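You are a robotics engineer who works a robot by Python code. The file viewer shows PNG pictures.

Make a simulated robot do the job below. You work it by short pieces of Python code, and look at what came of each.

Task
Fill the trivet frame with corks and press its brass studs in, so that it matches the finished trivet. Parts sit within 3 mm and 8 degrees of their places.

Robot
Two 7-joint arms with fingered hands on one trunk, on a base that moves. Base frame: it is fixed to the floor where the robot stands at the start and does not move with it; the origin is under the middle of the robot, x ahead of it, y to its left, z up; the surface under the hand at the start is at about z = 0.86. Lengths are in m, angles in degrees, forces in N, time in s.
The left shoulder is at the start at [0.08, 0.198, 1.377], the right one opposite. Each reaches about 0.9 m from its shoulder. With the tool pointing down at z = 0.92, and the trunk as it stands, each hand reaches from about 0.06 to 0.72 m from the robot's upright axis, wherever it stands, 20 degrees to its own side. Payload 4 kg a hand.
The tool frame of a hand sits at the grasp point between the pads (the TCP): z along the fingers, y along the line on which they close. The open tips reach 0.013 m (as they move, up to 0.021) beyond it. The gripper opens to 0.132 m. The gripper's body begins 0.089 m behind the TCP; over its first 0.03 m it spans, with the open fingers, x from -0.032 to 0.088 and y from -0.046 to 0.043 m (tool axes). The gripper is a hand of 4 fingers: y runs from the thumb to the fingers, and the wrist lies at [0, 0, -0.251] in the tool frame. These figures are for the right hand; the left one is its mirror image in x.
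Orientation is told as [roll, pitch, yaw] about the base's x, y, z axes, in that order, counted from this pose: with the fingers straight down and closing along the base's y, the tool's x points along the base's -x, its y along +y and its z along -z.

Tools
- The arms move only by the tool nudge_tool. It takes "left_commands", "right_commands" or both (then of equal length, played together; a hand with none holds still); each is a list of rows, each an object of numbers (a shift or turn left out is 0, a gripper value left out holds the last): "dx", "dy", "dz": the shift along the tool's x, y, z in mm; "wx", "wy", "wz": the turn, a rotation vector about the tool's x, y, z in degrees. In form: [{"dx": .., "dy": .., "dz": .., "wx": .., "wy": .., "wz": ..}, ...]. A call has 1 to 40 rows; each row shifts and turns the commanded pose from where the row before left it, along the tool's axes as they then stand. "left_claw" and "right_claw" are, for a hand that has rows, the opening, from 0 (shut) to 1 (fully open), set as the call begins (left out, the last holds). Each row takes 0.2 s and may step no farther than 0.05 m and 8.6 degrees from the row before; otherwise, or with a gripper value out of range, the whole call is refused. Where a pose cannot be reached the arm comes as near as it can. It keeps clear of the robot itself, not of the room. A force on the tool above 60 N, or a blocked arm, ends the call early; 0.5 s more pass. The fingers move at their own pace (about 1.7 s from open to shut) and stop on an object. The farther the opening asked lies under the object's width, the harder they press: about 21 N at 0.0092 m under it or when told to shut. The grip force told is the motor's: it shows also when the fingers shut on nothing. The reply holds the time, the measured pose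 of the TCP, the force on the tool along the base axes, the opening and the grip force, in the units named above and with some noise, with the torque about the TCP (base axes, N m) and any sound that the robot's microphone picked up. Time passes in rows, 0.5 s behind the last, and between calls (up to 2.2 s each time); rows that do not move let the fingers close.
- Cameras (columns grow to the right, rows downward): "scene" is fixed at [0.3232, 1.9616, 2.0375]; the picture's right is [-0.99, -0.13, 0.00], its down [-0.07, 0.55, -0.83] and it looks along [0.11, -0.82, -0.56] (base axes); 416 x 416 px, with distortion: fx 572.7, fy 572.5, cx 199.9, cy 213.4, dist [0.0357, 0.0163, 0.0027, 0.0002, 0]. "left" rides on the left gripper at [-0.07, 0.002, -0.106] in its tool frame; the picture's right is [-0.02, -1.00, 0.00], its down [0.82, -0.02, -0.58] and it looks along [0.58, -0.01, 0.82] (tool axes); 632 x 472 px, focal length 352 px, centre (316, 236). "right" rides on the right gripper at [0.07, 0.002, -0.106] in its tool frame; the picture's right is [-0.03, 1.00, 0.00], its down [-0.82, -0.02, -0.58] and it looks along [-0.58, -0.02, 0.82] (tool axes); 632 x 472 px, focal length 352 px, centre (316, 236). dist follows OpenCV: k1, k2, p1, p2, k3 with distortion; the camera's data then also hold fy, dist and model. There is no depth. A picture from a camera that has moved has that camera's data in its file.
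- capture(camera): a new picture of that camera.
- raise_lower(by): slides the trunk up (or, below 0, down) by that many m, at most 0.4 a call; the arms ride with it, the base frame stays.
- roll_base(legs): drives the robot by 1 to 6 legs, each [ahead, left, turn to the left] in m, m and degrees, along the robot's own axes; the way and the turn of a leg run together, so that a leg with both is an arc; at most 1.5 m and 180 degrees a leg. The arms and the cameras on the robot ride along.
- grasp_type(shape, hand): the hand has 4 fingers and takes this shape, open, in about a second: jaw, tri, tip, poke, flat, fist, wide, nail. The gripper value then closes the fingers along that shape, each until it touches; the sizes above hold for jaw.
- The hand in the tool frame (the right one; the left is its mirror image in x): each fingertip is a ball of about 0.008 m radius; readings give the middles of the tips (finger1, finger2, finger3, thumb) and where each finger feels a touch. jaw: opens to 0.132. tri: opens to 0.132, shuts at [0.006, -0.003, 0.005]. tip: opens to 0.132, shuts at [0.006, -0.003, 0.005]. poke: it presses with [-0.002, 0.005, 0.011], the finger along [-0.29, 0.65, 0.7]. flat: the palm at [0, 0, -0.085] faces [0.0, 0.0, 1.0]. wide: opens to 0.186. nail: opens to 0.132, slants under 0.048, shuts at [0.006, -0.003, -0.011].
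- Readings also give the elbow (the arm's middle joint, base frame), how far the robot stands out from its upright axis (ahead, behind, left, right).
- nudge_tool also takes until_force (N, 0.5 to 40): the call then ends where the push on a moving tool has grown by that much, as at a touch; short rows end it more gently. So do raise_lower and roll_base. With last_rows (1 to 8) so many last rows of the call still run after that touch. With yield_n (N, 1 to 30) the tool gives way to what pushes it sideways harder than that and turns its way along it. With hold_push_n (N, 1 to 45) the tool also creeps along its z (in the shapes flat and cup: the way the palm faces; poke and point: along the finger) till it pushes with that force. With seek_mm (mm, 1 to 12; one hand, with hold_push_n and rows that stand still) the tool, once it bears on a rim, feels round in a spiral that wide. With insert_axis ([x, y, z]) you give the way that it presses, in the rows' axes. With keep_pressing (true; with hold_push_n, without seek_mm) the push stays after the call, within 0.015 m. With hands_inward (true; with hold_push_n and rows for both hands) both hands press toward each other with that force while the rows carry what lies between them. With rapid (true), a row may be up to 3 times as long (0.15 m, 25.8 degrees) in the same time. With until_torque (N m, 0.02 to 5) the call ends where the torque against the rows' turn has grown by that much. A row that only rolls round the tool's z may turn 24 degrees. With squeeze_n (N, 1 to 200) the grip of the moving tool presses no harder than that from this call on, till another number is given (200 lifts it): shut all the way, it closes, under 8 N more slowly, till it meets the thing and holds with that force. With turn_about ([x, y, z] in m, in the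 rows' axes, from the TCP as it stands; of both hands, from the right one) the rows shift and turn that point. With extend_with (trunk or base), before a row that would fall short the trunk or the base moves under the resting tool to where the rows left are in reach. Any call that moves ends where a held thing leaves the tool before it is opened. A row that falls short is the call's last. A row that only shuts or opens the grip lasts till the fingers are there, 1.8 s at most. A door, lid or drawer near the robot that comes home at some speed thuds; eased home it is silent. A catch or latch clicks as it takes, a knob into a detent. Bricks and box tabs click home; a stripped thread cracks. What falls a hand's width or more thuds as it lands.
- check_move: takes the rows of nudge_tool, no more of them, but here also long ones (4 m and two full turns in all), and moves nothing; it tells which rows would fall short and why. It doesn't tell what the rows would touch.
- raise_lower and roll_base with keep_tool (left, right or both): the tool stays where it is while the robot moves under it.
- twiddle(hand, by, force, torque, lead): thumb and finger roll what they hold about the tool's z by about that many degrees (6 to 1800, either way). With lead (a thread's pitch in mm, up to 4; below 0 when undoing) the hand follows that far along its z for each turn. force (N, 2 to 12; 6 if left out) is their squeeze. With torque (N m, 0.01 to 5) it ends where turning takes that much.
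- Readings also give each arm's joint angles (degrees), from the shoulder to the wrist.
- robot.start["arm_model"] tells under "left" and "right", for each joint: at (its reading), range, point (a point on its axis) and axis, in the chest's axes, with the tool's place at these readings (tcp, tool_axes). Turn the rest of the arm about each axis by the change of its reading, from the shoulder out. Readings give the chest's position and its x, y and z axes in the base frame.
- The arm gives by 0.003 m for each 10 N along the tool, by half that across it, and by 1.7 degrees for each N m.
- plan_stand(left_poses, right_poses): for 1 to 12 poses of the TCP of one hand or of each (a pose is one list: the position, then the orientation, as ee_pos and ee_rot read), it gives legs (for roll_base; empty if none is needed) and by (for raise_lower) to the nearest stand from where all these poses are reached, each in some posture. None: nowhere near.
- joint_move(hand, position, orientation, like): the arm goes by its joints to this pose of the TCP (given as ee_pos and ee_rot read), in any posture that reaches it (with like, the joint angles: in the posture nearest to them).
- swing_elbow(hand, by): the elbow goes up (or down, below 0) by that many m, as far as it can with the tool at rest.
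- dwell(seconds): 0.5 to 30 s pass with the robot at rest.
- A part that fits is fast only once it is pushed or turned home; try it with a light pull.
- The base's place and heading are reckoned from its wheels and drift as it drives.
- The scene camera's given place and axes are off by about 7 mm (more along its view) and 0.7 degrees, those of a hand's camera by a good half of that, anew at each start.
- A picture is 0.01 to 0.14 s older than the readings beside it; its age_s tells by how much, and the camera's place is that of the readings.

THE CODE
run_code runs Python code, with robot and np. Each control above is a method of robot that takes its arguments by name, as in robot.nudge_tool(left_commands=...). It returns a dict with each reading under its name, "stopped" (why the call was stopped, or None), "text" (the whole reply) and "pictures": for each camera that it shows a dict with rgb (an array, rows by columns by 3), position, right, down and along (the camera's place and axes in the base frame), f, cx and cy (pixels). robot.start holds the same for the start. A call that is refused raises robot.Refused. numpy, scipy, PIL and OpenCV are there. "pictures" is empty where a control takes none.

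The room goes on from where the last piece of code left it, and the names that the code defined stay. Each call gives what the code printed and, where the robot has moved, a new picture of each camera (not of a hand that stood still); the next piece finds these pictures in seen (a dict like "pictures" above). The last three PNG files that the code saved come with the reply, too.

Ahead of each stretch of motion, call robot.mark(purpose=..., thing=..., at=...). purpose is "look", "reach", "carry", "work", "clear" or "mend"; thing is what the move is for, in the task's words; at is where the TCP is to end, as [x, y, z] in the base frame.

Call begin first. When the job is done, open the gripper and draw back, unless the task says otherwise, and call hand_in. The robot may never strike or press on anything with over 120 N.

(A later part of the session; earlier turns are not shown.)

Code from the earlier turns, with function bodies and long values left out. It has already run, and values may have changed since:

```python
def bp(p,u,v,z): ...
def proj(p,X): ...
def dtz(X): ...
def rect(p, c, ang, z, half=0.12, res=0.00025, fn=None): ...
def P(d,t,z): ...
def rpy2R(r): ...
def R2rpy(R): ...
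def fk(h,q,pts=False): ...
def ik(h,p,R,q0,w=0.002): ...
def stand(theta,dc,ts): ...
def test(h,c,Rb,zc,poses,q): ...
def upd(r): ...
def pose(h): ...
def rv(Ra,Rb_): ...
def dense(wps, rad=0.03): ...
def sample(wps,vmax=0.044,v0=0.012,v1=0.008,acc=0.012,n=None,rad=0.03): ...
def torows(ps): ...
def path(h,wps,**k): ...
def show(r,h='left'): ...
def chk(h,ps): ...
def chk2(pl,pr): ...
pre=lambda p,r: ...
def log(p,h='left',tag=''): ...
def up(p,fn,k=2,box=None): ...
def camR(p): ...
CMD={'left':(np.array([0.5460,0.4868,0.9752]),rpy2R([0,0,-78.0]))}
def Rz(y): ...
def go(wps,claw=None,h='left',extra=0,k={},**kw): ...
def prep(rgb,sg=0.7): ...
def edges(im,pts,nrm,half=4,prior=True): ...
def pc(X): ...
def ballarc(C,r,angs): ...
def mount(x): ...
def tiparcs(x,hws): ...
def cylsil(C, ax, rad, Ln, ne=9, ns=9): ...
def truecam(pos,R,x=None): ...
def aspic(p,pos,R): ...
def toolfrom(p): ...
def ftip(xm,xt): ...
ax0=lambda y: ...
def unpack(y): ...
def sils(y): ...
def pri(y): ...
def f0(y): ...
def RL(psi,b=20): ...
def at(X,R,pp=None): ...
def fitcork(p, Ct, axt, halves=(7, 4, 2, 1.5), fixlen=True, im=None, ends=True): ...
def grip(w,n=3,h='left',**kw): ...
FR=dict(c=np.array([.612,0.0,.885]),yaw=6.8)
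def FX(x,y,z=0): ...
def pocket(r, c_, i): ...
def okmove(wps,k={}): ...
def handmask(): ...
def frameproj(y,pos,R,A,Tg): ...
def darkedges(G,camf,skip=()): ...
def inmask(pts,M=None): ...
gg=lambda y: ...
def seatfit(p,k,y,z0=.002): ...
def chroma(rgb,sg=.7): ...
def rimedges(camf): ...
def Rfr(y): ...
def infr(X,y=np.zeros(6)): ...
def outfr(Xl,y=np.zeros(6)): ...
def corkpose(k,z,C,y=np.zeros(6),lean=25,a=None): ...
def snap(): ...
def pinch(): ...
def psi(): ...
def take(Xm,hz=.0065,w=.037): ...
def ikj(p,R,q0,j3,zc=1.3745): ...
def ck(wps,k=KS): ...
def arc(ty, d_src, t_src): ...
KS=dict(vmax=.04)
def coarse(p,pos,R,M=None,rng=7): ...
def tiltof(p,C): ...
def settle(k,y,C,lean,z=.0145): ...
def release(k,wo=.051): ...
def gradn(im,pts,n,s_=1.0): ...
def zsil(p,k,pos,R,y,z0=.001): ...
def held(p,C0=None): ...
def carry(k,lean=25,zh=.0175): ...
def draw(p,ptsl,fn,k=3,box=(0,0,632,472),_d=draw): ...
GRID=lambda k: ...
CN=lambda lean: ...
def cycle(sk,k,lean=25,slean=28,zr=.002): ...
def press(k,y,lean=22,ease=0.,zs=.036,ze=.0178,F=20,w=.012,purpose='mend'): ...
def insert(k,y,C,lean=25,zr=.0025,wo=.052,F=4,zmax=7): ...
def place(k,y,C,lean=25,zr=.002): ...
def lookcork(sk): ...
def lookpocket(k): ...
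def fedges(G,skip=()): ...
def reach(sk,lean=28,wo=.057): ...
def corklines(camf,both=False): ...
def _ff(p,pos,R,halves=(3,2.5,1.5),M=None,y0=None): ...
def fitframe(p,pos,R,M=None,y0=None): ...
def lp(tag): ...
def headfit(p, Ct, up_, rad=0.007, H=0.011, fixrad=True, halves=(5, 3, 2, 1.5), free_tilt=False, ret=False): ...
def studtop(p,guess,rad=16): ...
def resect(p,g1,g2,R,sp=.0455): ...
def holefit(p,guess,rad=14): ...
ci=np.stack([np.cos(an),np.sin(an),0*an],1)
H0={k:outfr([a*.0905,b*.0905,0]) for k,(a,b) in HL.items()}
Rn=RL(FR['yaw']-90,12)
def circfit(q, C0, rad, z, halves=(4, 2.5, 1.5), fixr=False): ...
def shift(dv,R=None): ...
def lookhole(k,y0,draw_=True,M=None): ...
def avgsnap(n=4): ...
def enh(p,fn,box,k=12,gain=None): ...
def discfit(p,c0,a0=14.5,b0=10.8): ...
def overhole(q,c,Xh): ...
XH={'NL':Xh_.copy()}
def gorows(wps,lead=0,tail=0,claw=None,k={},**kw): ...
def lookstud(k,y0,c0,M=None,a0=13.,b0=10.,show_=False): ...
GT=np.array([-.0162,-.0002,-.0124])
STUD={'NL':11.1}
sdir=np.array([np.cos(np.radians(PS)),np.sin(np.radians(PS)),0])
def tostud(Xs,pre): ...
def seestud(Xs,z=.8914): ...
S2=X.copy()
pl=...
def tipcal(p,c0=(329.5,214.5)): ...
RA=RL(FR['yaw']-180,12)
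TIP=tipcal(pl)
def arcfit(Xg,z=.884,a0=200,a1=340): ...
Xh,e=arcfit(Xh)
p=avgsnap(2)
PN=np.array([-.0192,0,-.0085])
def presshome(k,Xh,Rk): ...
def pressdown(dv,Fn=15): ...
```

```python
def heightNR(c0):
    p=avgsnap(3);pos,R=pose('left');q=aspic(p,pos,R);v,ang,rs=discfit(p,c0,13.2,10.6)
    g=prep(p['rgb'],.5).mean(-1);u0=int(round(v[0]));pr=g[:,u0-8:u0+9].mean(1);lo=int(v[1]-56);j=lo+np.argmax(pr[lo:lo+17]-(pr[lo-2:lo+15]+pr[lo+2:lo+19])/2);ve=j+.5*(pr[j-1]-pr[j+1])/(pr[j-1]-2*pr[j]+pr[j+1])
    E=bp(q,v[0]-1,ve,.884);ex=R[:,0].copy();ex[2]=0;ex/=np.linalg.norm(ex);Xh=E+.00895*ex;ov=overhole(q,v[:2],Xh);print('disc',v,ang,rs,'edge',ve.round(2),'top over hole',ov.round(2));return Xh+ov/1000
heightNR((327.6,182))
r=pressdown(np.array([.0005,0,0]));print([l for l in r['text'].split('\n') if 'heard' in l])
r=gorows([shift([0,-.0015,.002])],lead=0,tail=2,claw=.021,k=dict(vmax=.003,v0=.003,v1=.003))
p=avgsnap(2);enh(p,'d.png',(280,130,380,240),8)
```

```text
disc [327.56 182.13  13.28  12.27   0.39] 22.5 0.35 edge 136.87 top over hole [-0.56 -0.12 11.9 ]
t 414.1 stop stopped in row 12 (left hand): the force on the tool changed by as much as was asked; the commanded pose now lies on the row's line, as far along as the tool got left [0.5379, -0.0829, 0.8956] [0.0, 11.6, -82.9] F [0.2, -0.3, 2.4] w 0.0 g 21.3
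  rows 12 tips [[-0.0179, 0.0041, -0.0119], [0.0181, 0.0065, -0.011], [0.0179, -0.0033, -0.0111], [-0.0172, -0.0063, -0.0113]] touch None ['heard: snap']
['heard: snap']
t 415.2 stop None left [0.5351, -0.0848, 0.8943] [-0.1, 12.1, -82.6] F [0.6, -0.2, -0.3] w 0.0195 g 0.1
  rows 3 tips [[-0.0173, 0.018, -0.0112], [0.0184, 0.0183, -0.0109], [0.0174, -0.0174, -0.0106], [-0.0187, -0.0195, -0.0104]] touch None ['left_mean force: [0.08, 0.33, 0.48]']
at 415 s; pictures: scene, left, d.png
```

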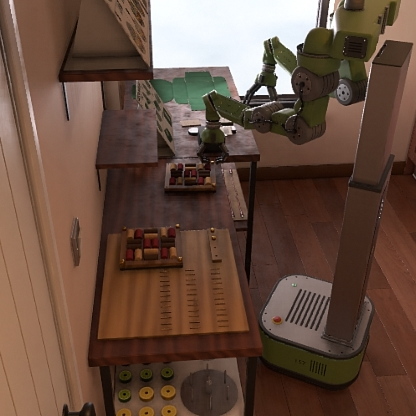

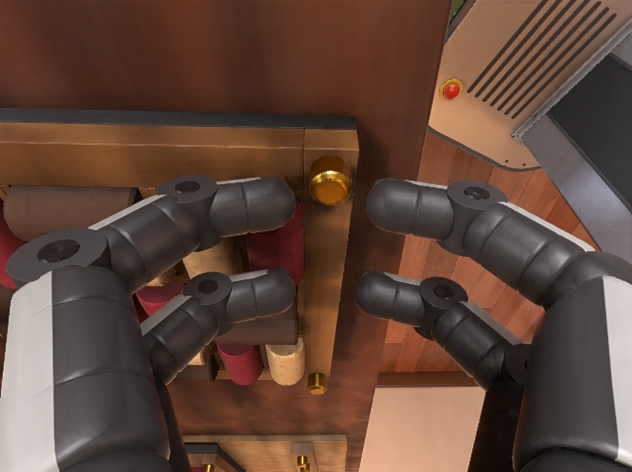

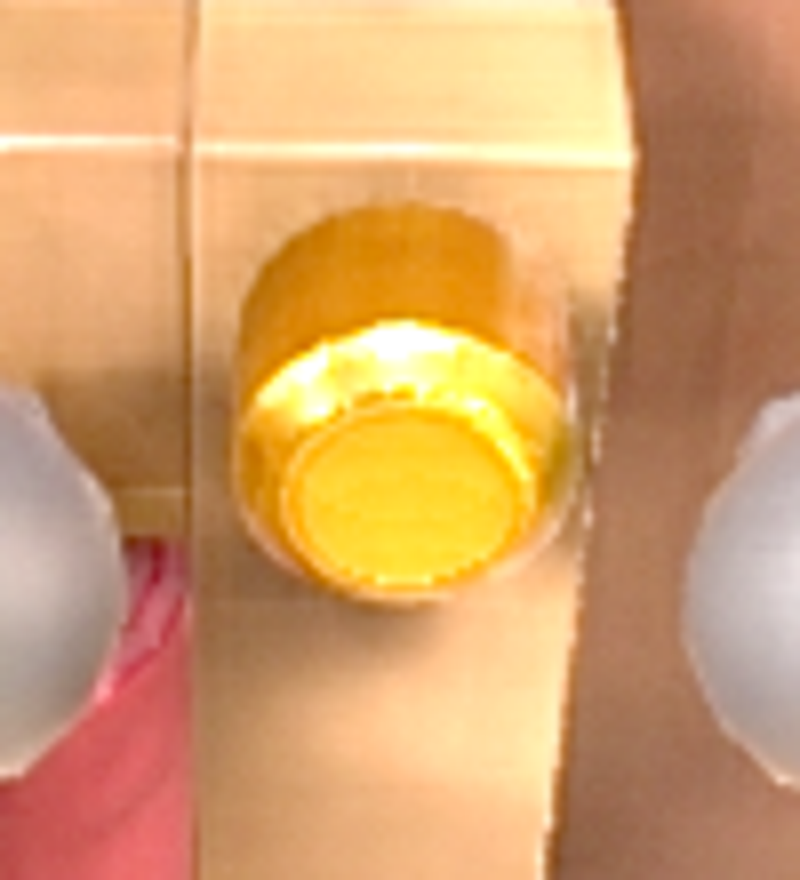

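```python
top=heightNR((331,192))
def pulltest(top):
    pos,R=pose('left');dv=top-(pos+R@(GT+[-.0004,0,.0014]));print(dv*1000)
    r=gorows([shift([dv[0],dv[1],-.002])+(.002,),shift(dv)],k=dict(vmax=.003,v0=.003,v1=.002),until_force=3)
    r=gorows([shift([0,0,.0055])],lead=4,tail=1,claw=.005,k=dict(vmax=.0012,v0=.0012,v1=.0012),until_force=6)
    p=avgsnap(2);enh(p,'d.png',(280,130,380,240),8);return p
p=pulltest(top)
```

```text
disc [331.29 192.7   13.76  11.61  -0.24] 32.5 0.29 edge 148.08 top over hole [-0.57 -0.13 10.94]
[-0.4473 -1.2678 -6.6357]
t 416.1 stop None left [0.5352, -0.0859, 0.889] [-0.1, 12.2, -82.7] F [0.8, -0.2, 0.8] w 0.02 g 0.0
  rows 3 tips [[-0.0173, 0.018, -0.0112], [0.0184, 0.0183, -0.0109], [0.0174, -0.0174, -0.0106], [-0.0187, -0.0195, -0.0104]] touch [None, [0.0132, 0.0177, -0.0041], None, None] []
t 419.4 stop stopped in row 10 (left hand): the held thing left the tool; the commanded pose is now the measured one left [0.5354, -0.0869, 0.8949] [-0.1, 12.1, -82.6] F [-0.1, -0.2, 1.1] w 0.0049 g 0.0
  rows 10 tips [[-0.0181, 0.009, -0.0105], [0.0184, 0.0105, -0.0107], [0.0184, -0.0105, -0.0113], [-0.019, -0.0112, -0.0112]] touch [[-0.0204, 0.0038, -0.0036], None, None, None] []
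at 419 s; pictures: scene, left, d.png
```

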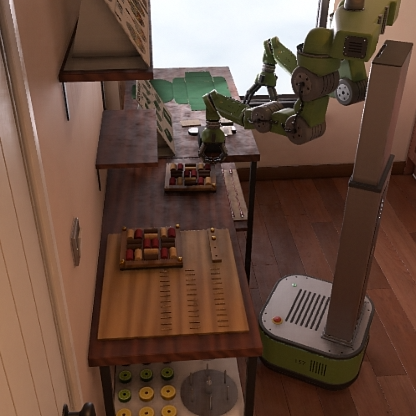

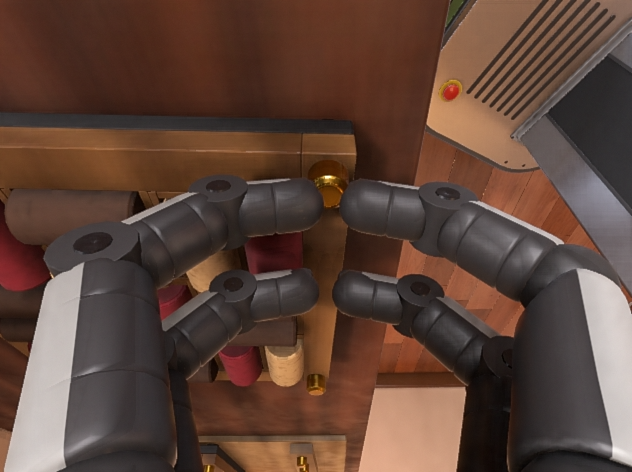

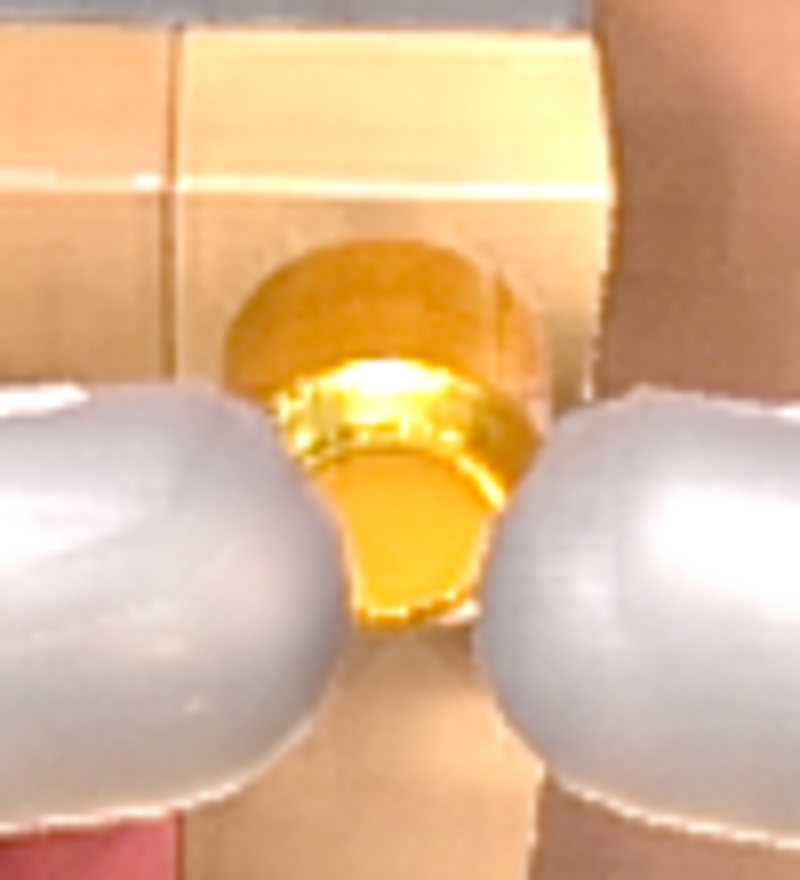

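```python
STUD['NR']=10.9
S3=S2+.0445*sdir
tostud(S3,[shift([0,0,.024])+(.015,),at(P(.555,.03,.932),RL(-81,12))+(.08,),at(P(.57,.20,.926),RL(-79.5,12))+(.05,)])
X,dv=seestud(S3);print(dv*1000)
```

```text
t 424.4 stop None left [0.4765, 0.4349, 0.8947] [-0.2, 12.2, -79.1] F [-0.8, -0.4, 0.3] w 0.0211 g 0.0
  rows 18 tips [[-0.0172, 0.0192, -0.0114], [0.0176, 0.0195, -0.0101], [0.0177, -0.0179, -0.0113], [-0.0176, -0.019, -0.0112]] touch None []
[48.4, -32.9, 71.7, 61.1, 28.1, -117.6, 18.1]
guess [338.3 181.3] disc [334.26 179.26  13.6   10.95  -0.05] 36.4 0.05 X [0.479  0.413  0.8914] dX [ 1.5 -0.5  0. ] in tool [-22.1  -1.7  -1.4]
[ -0.8356  -3.7084 -11.9971]
at 424 s; pictures: scene, left, c.png
```

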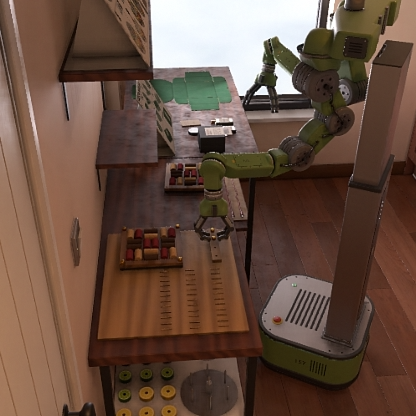

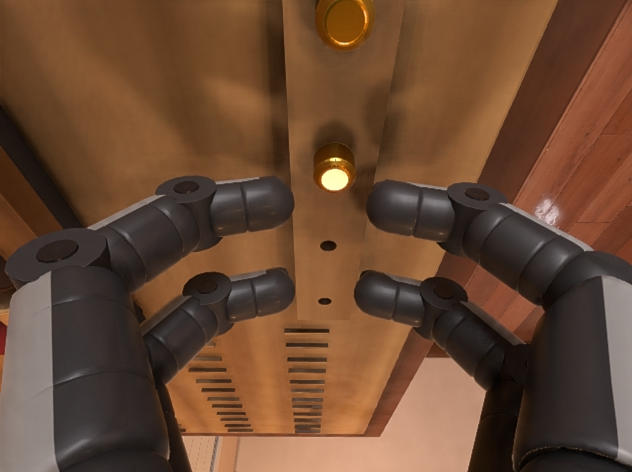

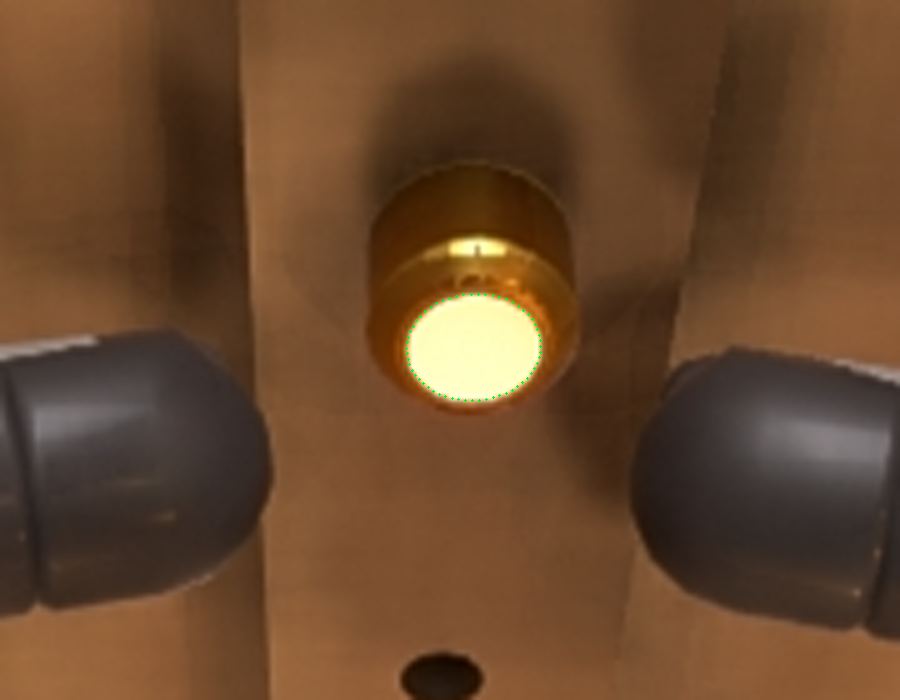

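```python
S3=X.copy()
r=gorows([shift([dv[0],dv[1],-.005])+(.003,),shift(dv)],tail=1,k=dict(vmax=.005,v0=.004,v1=.0015),until_force=2.5)
X,dv=seestud(S3);print(dv*1000)
```

```text
t 425.5 stop None left [0.4753, 0.4282, 0.8836] [-0.3, 12.2, -79.1] F [0.4, -0.9, -0.3] w 0.0211 g 0.1
  rows 4 tips [[-0.0172, 0.0192, -0.0114], [0.0176, 0.0195, -0.0101], [0.0177, -0.0179, -0.0113], [-0.0176, -0.019, -0.0112]] touch None []
guess [326.1 218.4] disc [330.75 218.39  14.11  10.48  -0.01] 42.1 0.07 X [0.4776 0.4127 0.8914] dX [-1.4 -0.3  0. ] in tool [-13.6  -0.7 -10.9]
[-1.0524  2.6822 -0.8974]
at 425 s; pictures: scene, left, c.png
```

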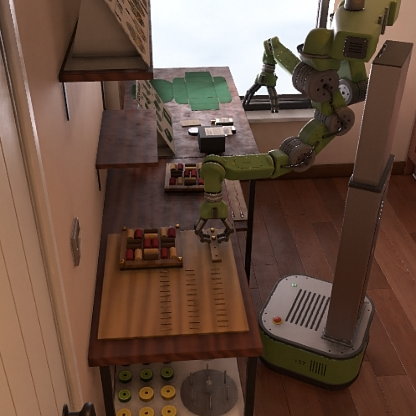

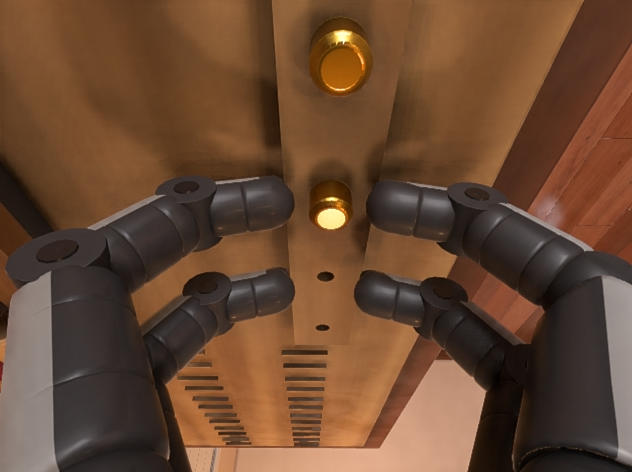

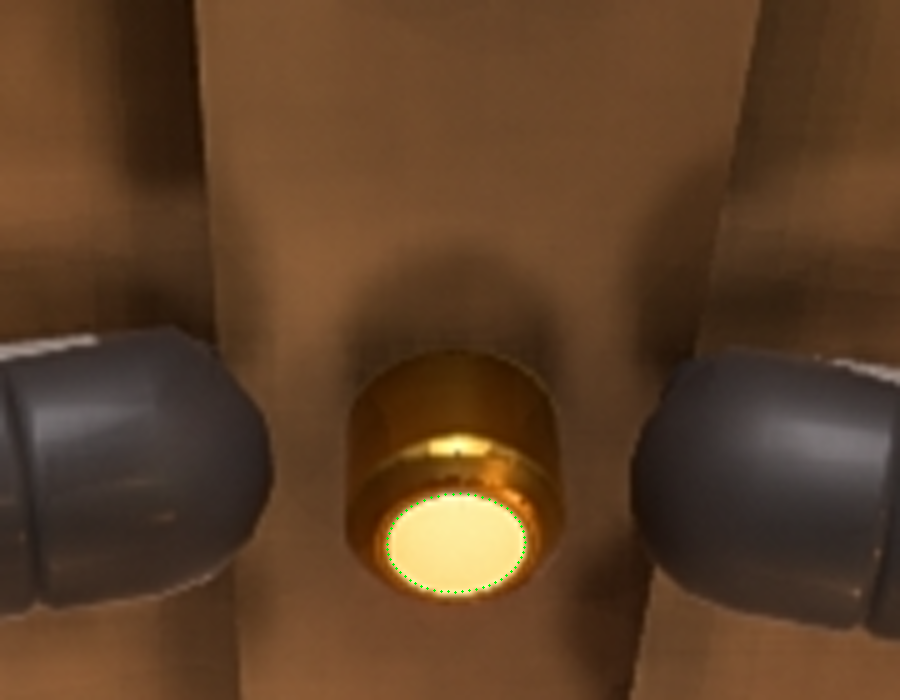

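```python
r=gorows([shift([-.0007,.0023,-.0011])],tail=1,k=dict(vmax=.002,v0=.002,v1=.0015),until_force=2.5)
X,dv=seestud(S3);print(dv*1000)
def takestud():
    global pl,TIP
    r=grip(.005,2);print(r.get('left_touch'))
    pg=avgsnap(2);print(discfit(pg,studtop(pg,(329,213))[0]))
    robot.mark(purpose='carry',thing='brass stud',at=(CMD['left'][0]+[0,0,.024]).tolist())
    if r.get('left_touch') and r['left_touch'][0] and r['left_touch'][3]:
        r=gorows([shift([0,0,.024])],k=dict(vmax=.008,v0=.004))
        pl=avgsnap(3);TIP=tipcal(pl,studtop(pl,(329,213))[0]);enh(pl,'d.png',(295,130,365,235),10)
if np.hypot(dv[0],dv[1])<.0011 and abs(dv[2])<.0008:takestud()
```

```text
t 426.2 stop None left [0.4745, 0.4312, 0.8828] [-0.2, 12.2, -79.1] F [-0.3, -0.4, 0.7] w 0.0211 g 0.0
  rows 3 tips [[-0.0172, 0.0192, -0.0114], [0.0176, 0.0195, -0.0101], [0.0177, -0.0179, -0.0113], [-0.0176, -0.019, -0.0112]] touch [[-0.0226, 0.0146, -0.0027], None, None, None] []
guess [325.8 212.8] disc [332.   212.16  14.44  10.73  -0.01] 42.0 0.05 X [0.4773 0.4124 0.8914] dX [-1.7 -0.7  0. ] in tool [-16.8  -0.9 -12.4]
[-0.5602 -0.6725 -0.0971]
t 427.7 stop None left [0.475, 0.4307, 0.8824] [-0.2, 12.2, -79.1] F [-0.4, 0.5, 0.6] w 0.0061 g 5.7
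  tips [[-0.0178, 0.0123, -0.0112], [0.0184, 0.0063, -0.0131], [0.018, -0.0058, -0.013], [-0.0174, -0.0125, -0.0107]]
[[-0.0177, 0.0065, -0.009], None, None, [-0.0169, -0.0071, -0.0118]]
(array([331.55, 214.08,  14.49,  10.8 ,  -0.01]), np.float64(41.8), np.float64(0.07))
t 429.0 stop None left [0.4748, 0.4308, 0.9068] [-0.2, 12.2, -79.1] F [-0.5, -0.4, -1.3] w 0.0072 g 3.3
  rows 4 tips [[-0.0178, 0.0123, -0.0112], [0.0184, 0.0081, -0.0134], [0.0177, -0.0084, -0.0131], [-0.0178, -0.0144, -0.0112]] touch [[-0.0172, 0.0064, -0.0107], None, None, [-0.0168, -0.0084, -0.0115]] []
disc [331.82 213.27  14.42  10.58  -0.03] 42.8 tip edge 329.32 167.16 res 0.17 TIP [-20.11  -0.51   8.17]
at 429 s; pictures: scene, left, c.png, d.png
```

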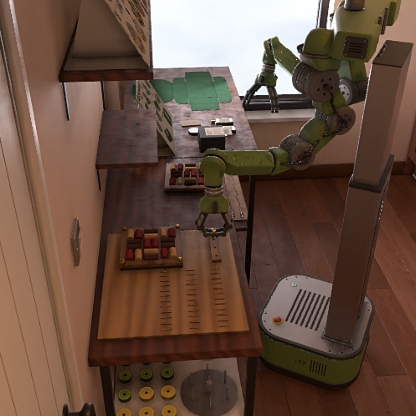

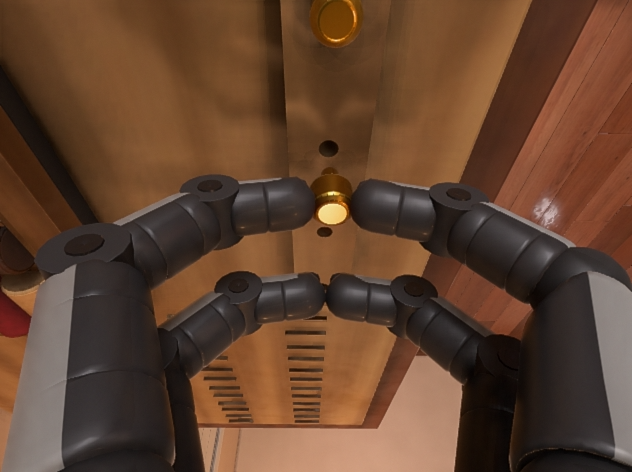

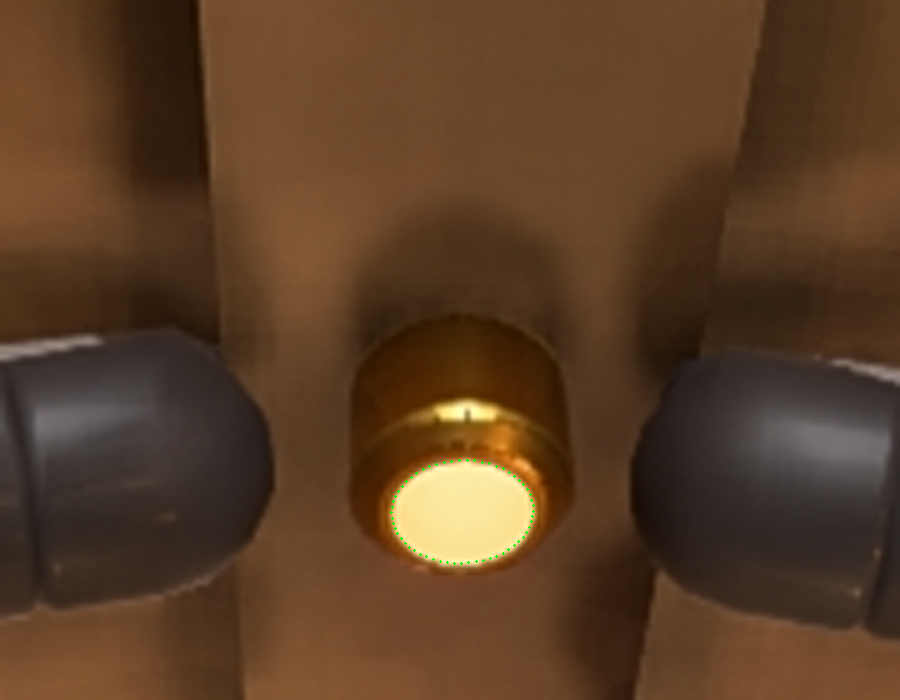

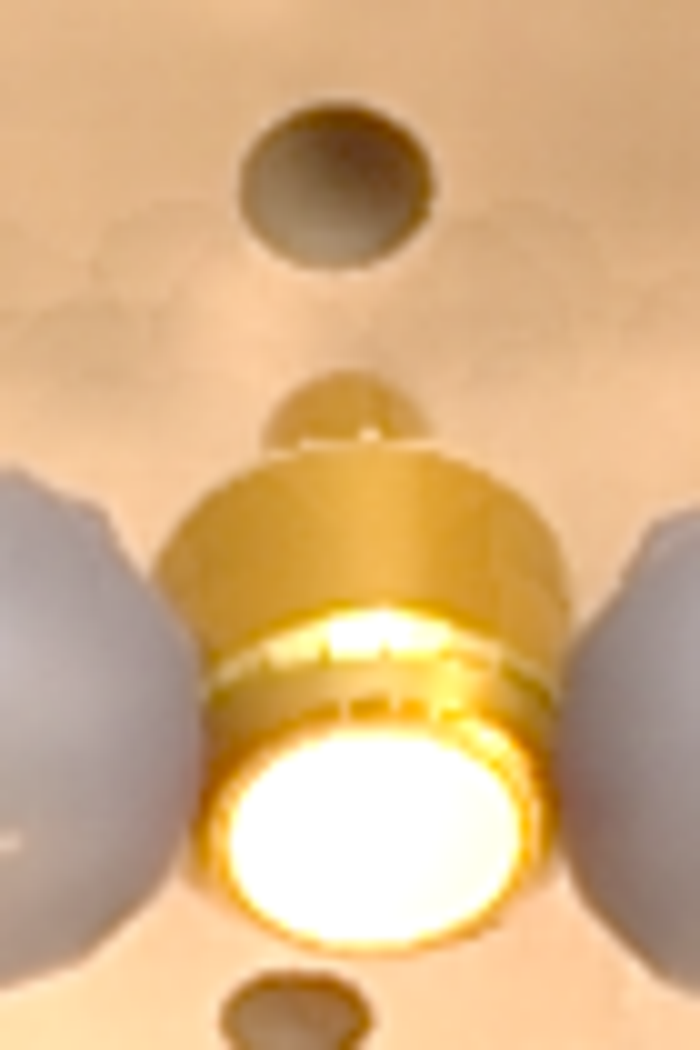

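```python
xl=ax0(FR['yaw'])
wps=[at(P(.585,.22,.916),RL(-90,12),TIP)+(.05,),at(P(.60,.04,.916),RL(-128,12),TIP)+(.08,),at(P(.635,-.14,.914),RL(-166,12),TIP)+(.06,),at(H0['FR']-.008*xl+[0,0,.024],RA,TIP)+(.012,),at(H0['FR']+[0,0,.013],RA,TIP)]
ps=sample([CMD['left']]+wps,**KS)
print([ (np.round(dtz(p_+R_@np.array([0,0,-.251])),3).tolist()) for p_,R_ in ps[::3]], np.round(dtz(ps[-1][0]+ps[-1][1]@np.array([.052,0,-.11])),3))
if okmove(wps,KS):
    robot.mark(purpose='carry',thing='brass stud',at=wps[-1][0].tolist())
    r=gorows(wps,k=KS,tail=2);print(r['left_joint angles'],r['chest position'],(pose('left')[0]-CMD['left'][0])*1000)
def hoverlook(k):
    p=avgsnap(3);up(dict(rgb=p['rgb'].astype(np.uint8)),'a.png',2);tipcal(p,(331,213.5))
    pos,R=pose('left');q=aspic(p,pos,R);g=proj(q,H0[k])[0];h,n,sz=holefit(p,g,rad=13);print(g,h,n,sz)
    Xh,rr,pts,res=circfit(q,bp(q,*h,.884),.00318,.884);e=Xh-(pos+R@TIP);print(Xh,rr,res,'hole-tip',e*1000)
    draw(dict(rgb=p['rgb'].astype(np.uint8)),[pts],'c.png',8,(280,120,380,240));return Xh,e
Xh,e=hoverlook('FR')
```

```text
[[0.553, 0.267, 1.152], [0.574, 0.192, 1.17], [0.574, 0.095, 1.174], [0.576, 0.005, 1.173], [0.588, -0.084, 1.172], [0.617, -0.175, 1.169], [0.65, -0.229, 1.155]] [ 0.729 -0.236  1.028]
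t 433.4 stop None left [0.7343, -0.0774, 0.9081] [0.1, 11.9, -172.7] F [0.2, -0.2, 0.0] w 0.0059 g 1.9
  rows 20 tips [[-0.0178, 0.0117, -0.0098], [0.0176, 0.0069, -0.0132], [0.0181, -0.0066, -0.012], [-0.0178, -0.0131, -0.0109]] touch [[-0.0168, 0.0056, -0.0099], None, None, [-0.0168, -0.0069, -0.01]] ['left_mean force: [0.25, 0.26, -0.44]']
[-12.3, 37.1, 28.2, 22.9, 20.9, -93.9, -23.7] [0.0518, 0.0386, 1.3749] [-0.9588 -0.2604 -1.031 ]
disc [331.63 213.1   14.16  10.7    0.33] 40.9 tip edge 331.54 167.45 res 0.41 TIP [-19.98  -1.28   8.26]
[328.8061 154.266 ] [328.0432 154.027 ] 185 (np.int64(16), np.int64(15))
[ 0.7174 -0.079   0.884 ] 3.116286229099552 0.15571566385904823 hole-tip [  0.9652   0.1579 -11.955 ]
at 433 s; pictures: scene, left, a.png, c.png
```

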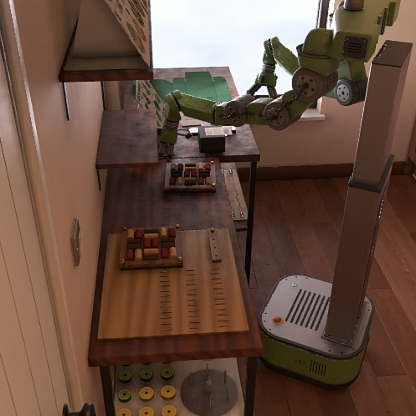

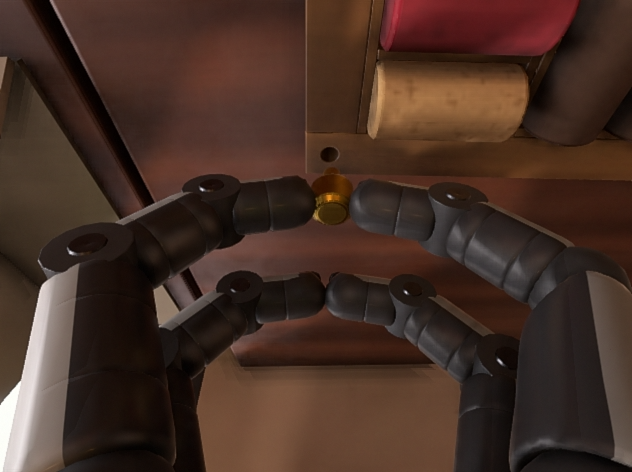

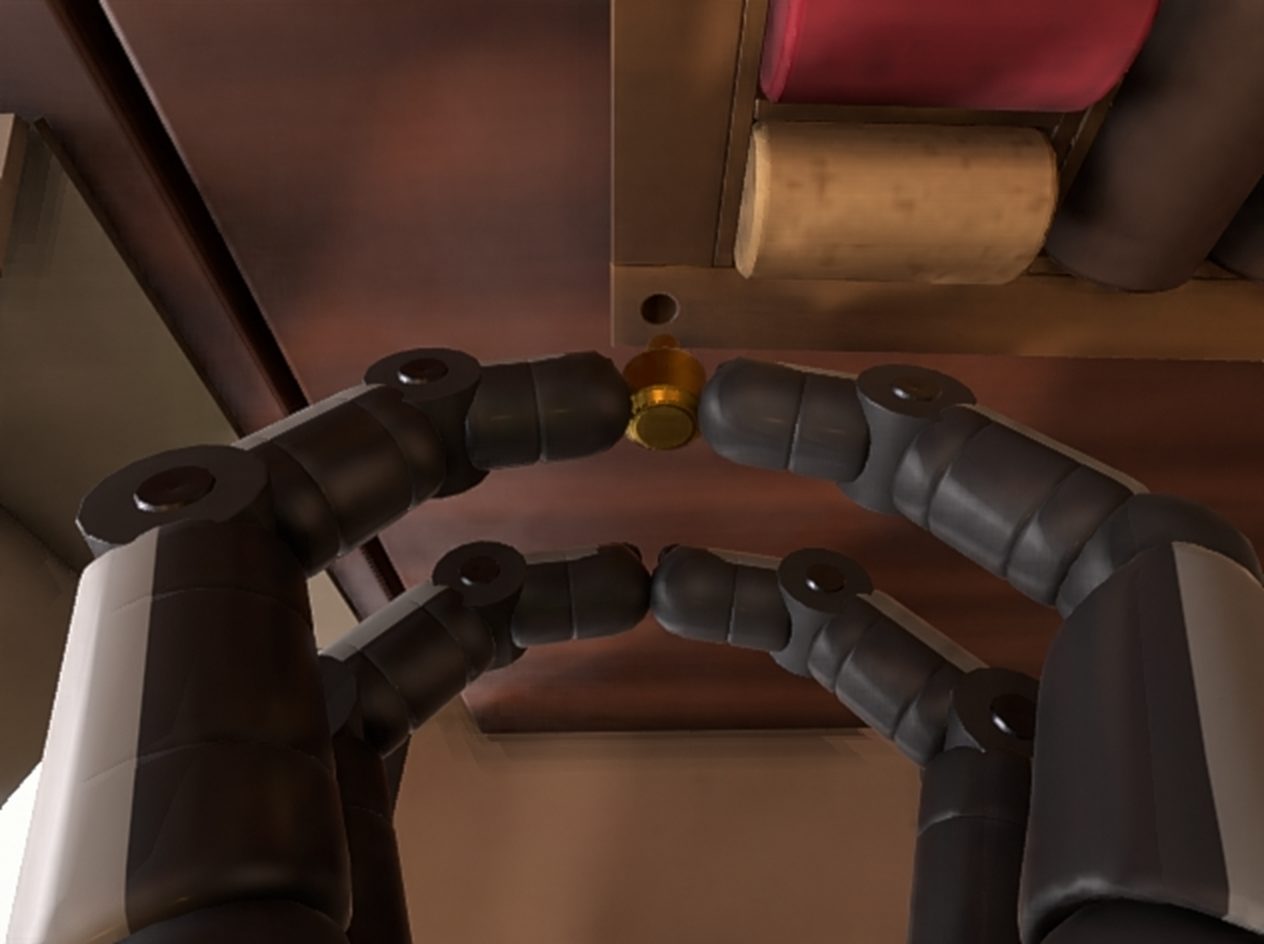

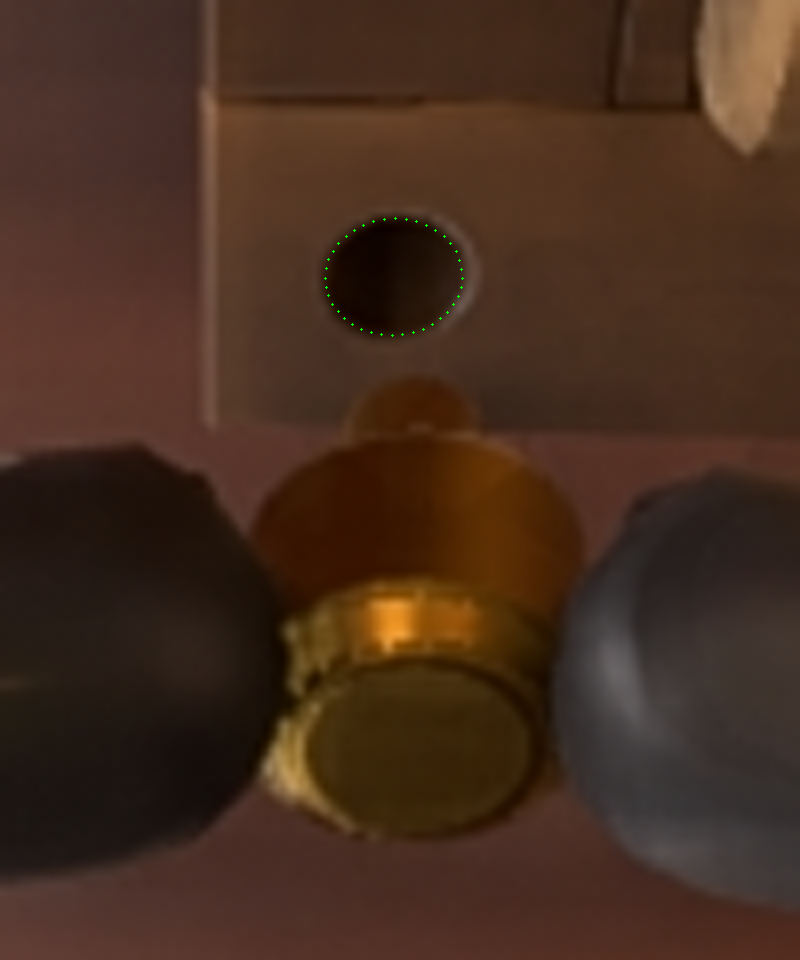

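```python
TIP=np.array([-.0200,-.00115,.00825]);pos,R=pose('left');Xh=Xh+[0,.0002,0];e=Xh-(pos+R@TIP);print(e*1000)
r=gorows([shift([e[0],e[1],-.003])+(.002,),shift([e[0],e[1],e[2]+.002])],tail=2,k=dict(vmax=.004,v0=.004,v1=.0015),until_force=2.5)
Xh,e=arcfit(Xh)
```

```text
[  0.9232  -0.2902 -11.9013]
t 435.3 stop None left [0.7362, -0.077, 0.8993] [0.1, 11.9, -172.6] F [0.1, -0.7, -0.4] w 0.006 g 2.7
  rows 5 tips [[-0.0178, 0.0117, -0.0098], [0.0179, 0.008, -0.0121], [0.018, -0.0073, -0.012], [-0.018, -0.0136, -0.0111]] touch [[-0.0173, 0.0061, -0.0102], None, None, [-0.0169, -0.0084, -0.0098]] ['left_mean force: [0.14, 0.1, 0.06]']
hole [ 0.7188 -0.0789  0.884 ] res 0.22 hole-tip [ 0.46 -0.73 -3.1 ] along/side 0.36 -0.79
at 435 s; pictures: scene, left, c.png
```

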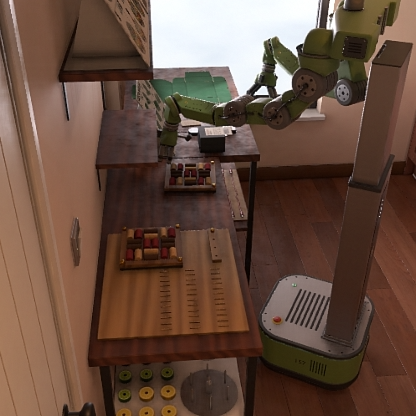

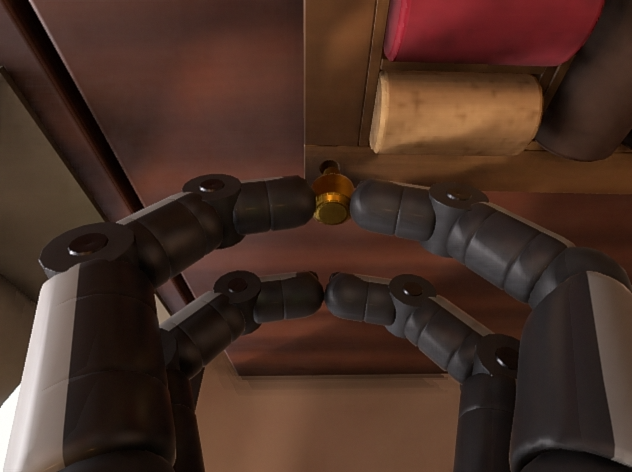

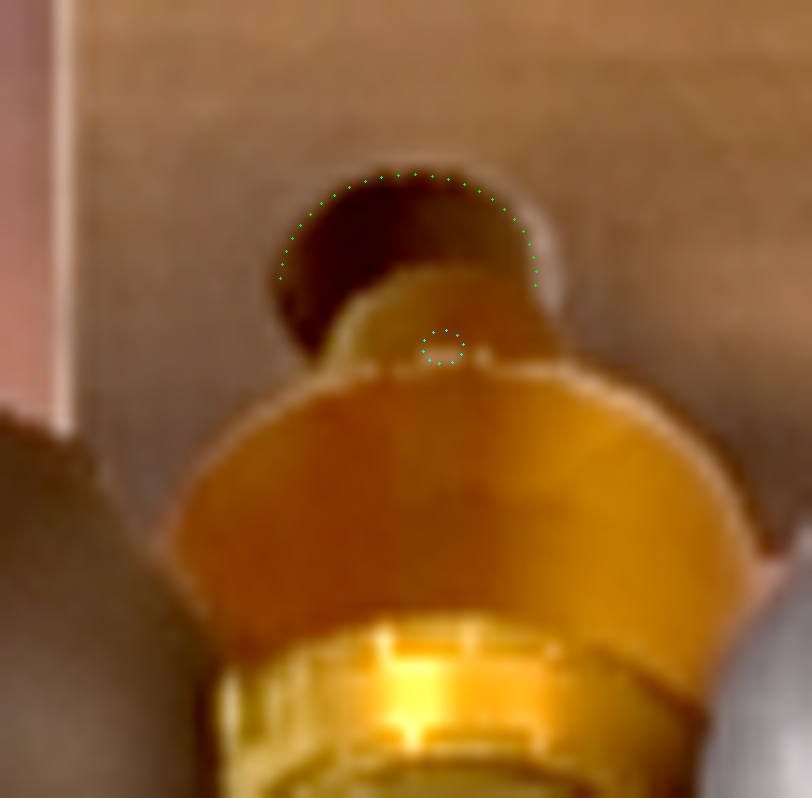

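```python
SMR=np.zeros((472,632),np.uint8);SMR[:172]=1;SMR[150:172,315:350]=0;SMR[:228,505:]=1;SMR[:198,480:]=1
p=avgsnap(3);pos,R=pose('left');q=aspic(p,pos,R)
y0=np.r_[(Xh-H0['FR'])*1000,0,0,0]
y,fp,res,n=_ff(p,pos,R,halves=(4,2.5,1.5),M=SMR,y0=y0);Xf=outfr([.09045,-.09045,0],y);print(y,res,n,'hole-tip',(Xf-(pos+R@TIP))*1000,(pos-CMD['left'][0])*1000)
draw(dict(rgb=p['rgb'].astype(np.uint8)),[fp,proj(q,Xf+.0032*ci)],'c.png',4,(280,0,632,240))
```

```text
[ 1.181   0.2384 -0.2348  0.0774 -0.0144  0.0183] 0.12669198420820063 14 hole-tip [ 0.2724 -0.4085 -3.3867] [0.018  0.4298 0.0703]
at 435 s; pictures: c.png
```

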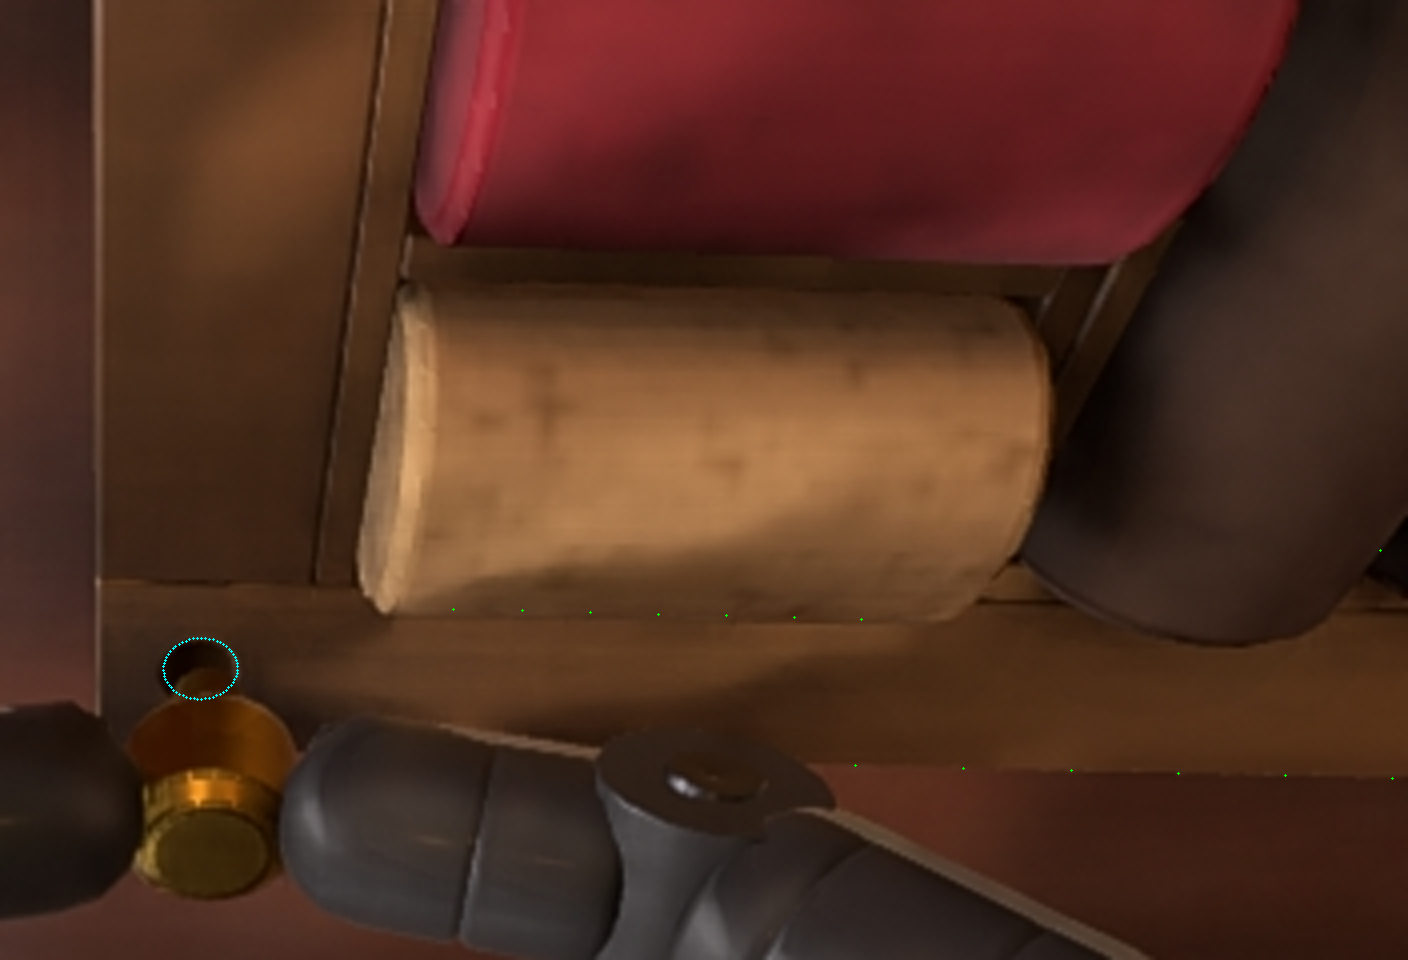

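```python
r=gorows([shift([.0003,-.00055,-.001])+(.0003,),shift([.0003,-.00055,-.0105])],k=dict(vmax=.0012,v0=.001,v1=.001),until_force=2.5)
p=avgsnap(2);enh(p,'d.png',(295,152,365,235),10);print(discfit(p,(331.5,213.3)))
```

```text
t 437.6 stop None left [0.736, -0.0765, 0.887] [0.1, 11.9, -172.7] F [-0.3, 1.5, 0.3] w 0.006 g 2.5
  rows 9 tips [[-0.0178, 0.0117, -0.0098], [0.0179, 0.008, -0.0121], [0.018, -0.0073, -0.012], [-0.018, -0.0133, -0.0106]] touch [[-0.0173, 0.0065, -0.0102], None, None, [-0.0164, -0.0069, -0.0103]] []
(array([331.65, 212.7 ,  14.35,  10.53,   0.21]), np.float64(42.8), np.float64(0.23))
at 438 s; pictures: scene, left, d.png
```

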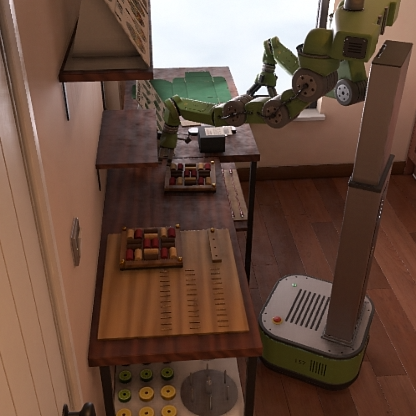

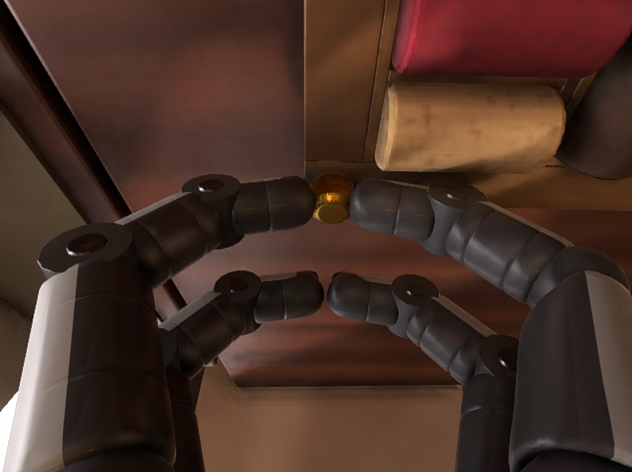

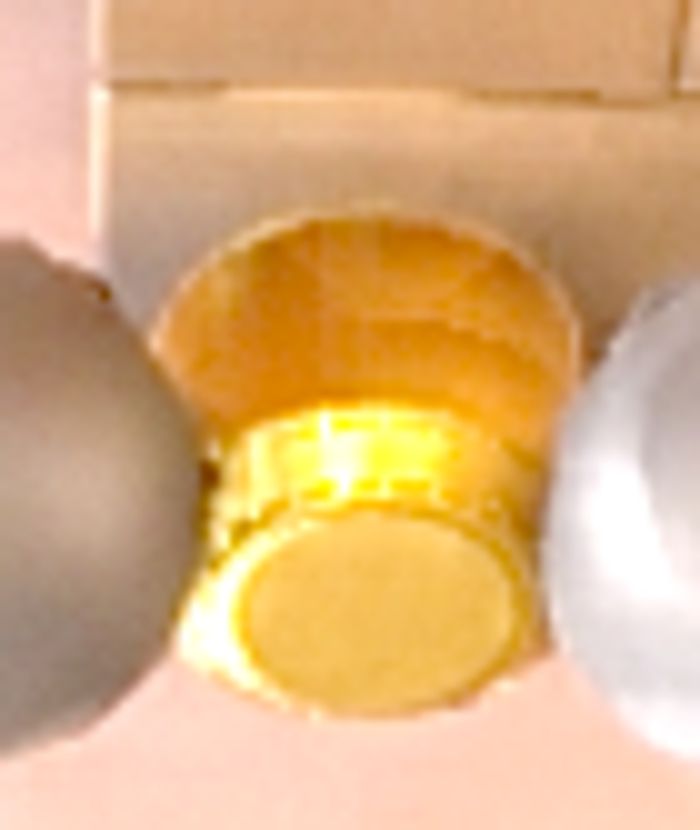

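```python
pos,R=pose('left');print(pos+R@TIP)
dv=presshome('FR',[.7182,-.0783,.884],RA)
y,top,p=lookstud('FR',y,None,M=SMR,show_=True);pos,R=pose('left');print('top - PN',(top-(pos+R@PN))*1000)
```

```text
[ 0.7181 -0.0776  0.8748]
rise [ 2.5755  0.7952 12.4418]
t 439.6 stop None left [0.7389, -0.0758, 0.9015] [0.1, 11.9, -172.7] F [0.9, 0.4, 0.0] w 0.0186 g 0.1
  rows 5 tips [[-0.0184, 0.018, -0.0113], [0.0179, 0.0169, -0.0115], [0.0182, -0.0174, -0.0116], [-0.018, -0.0182, -0.0111]] touch None []
off [-0.3245  0.0952 -2.0582]
y [ 0.84  0.29 -0.72  0.06 -0.01  0.03] 0.13 14 disc [329.27 176.06  13.44  11.51  -0.14] 31.1 0.21 top over hole [-0.07  0.33 12.11] disc r mm 4.32
top - PN [ -0.3502   0.1686 -10.5359]
at 440 s; pictures: scene, left, d.png, c.png
```

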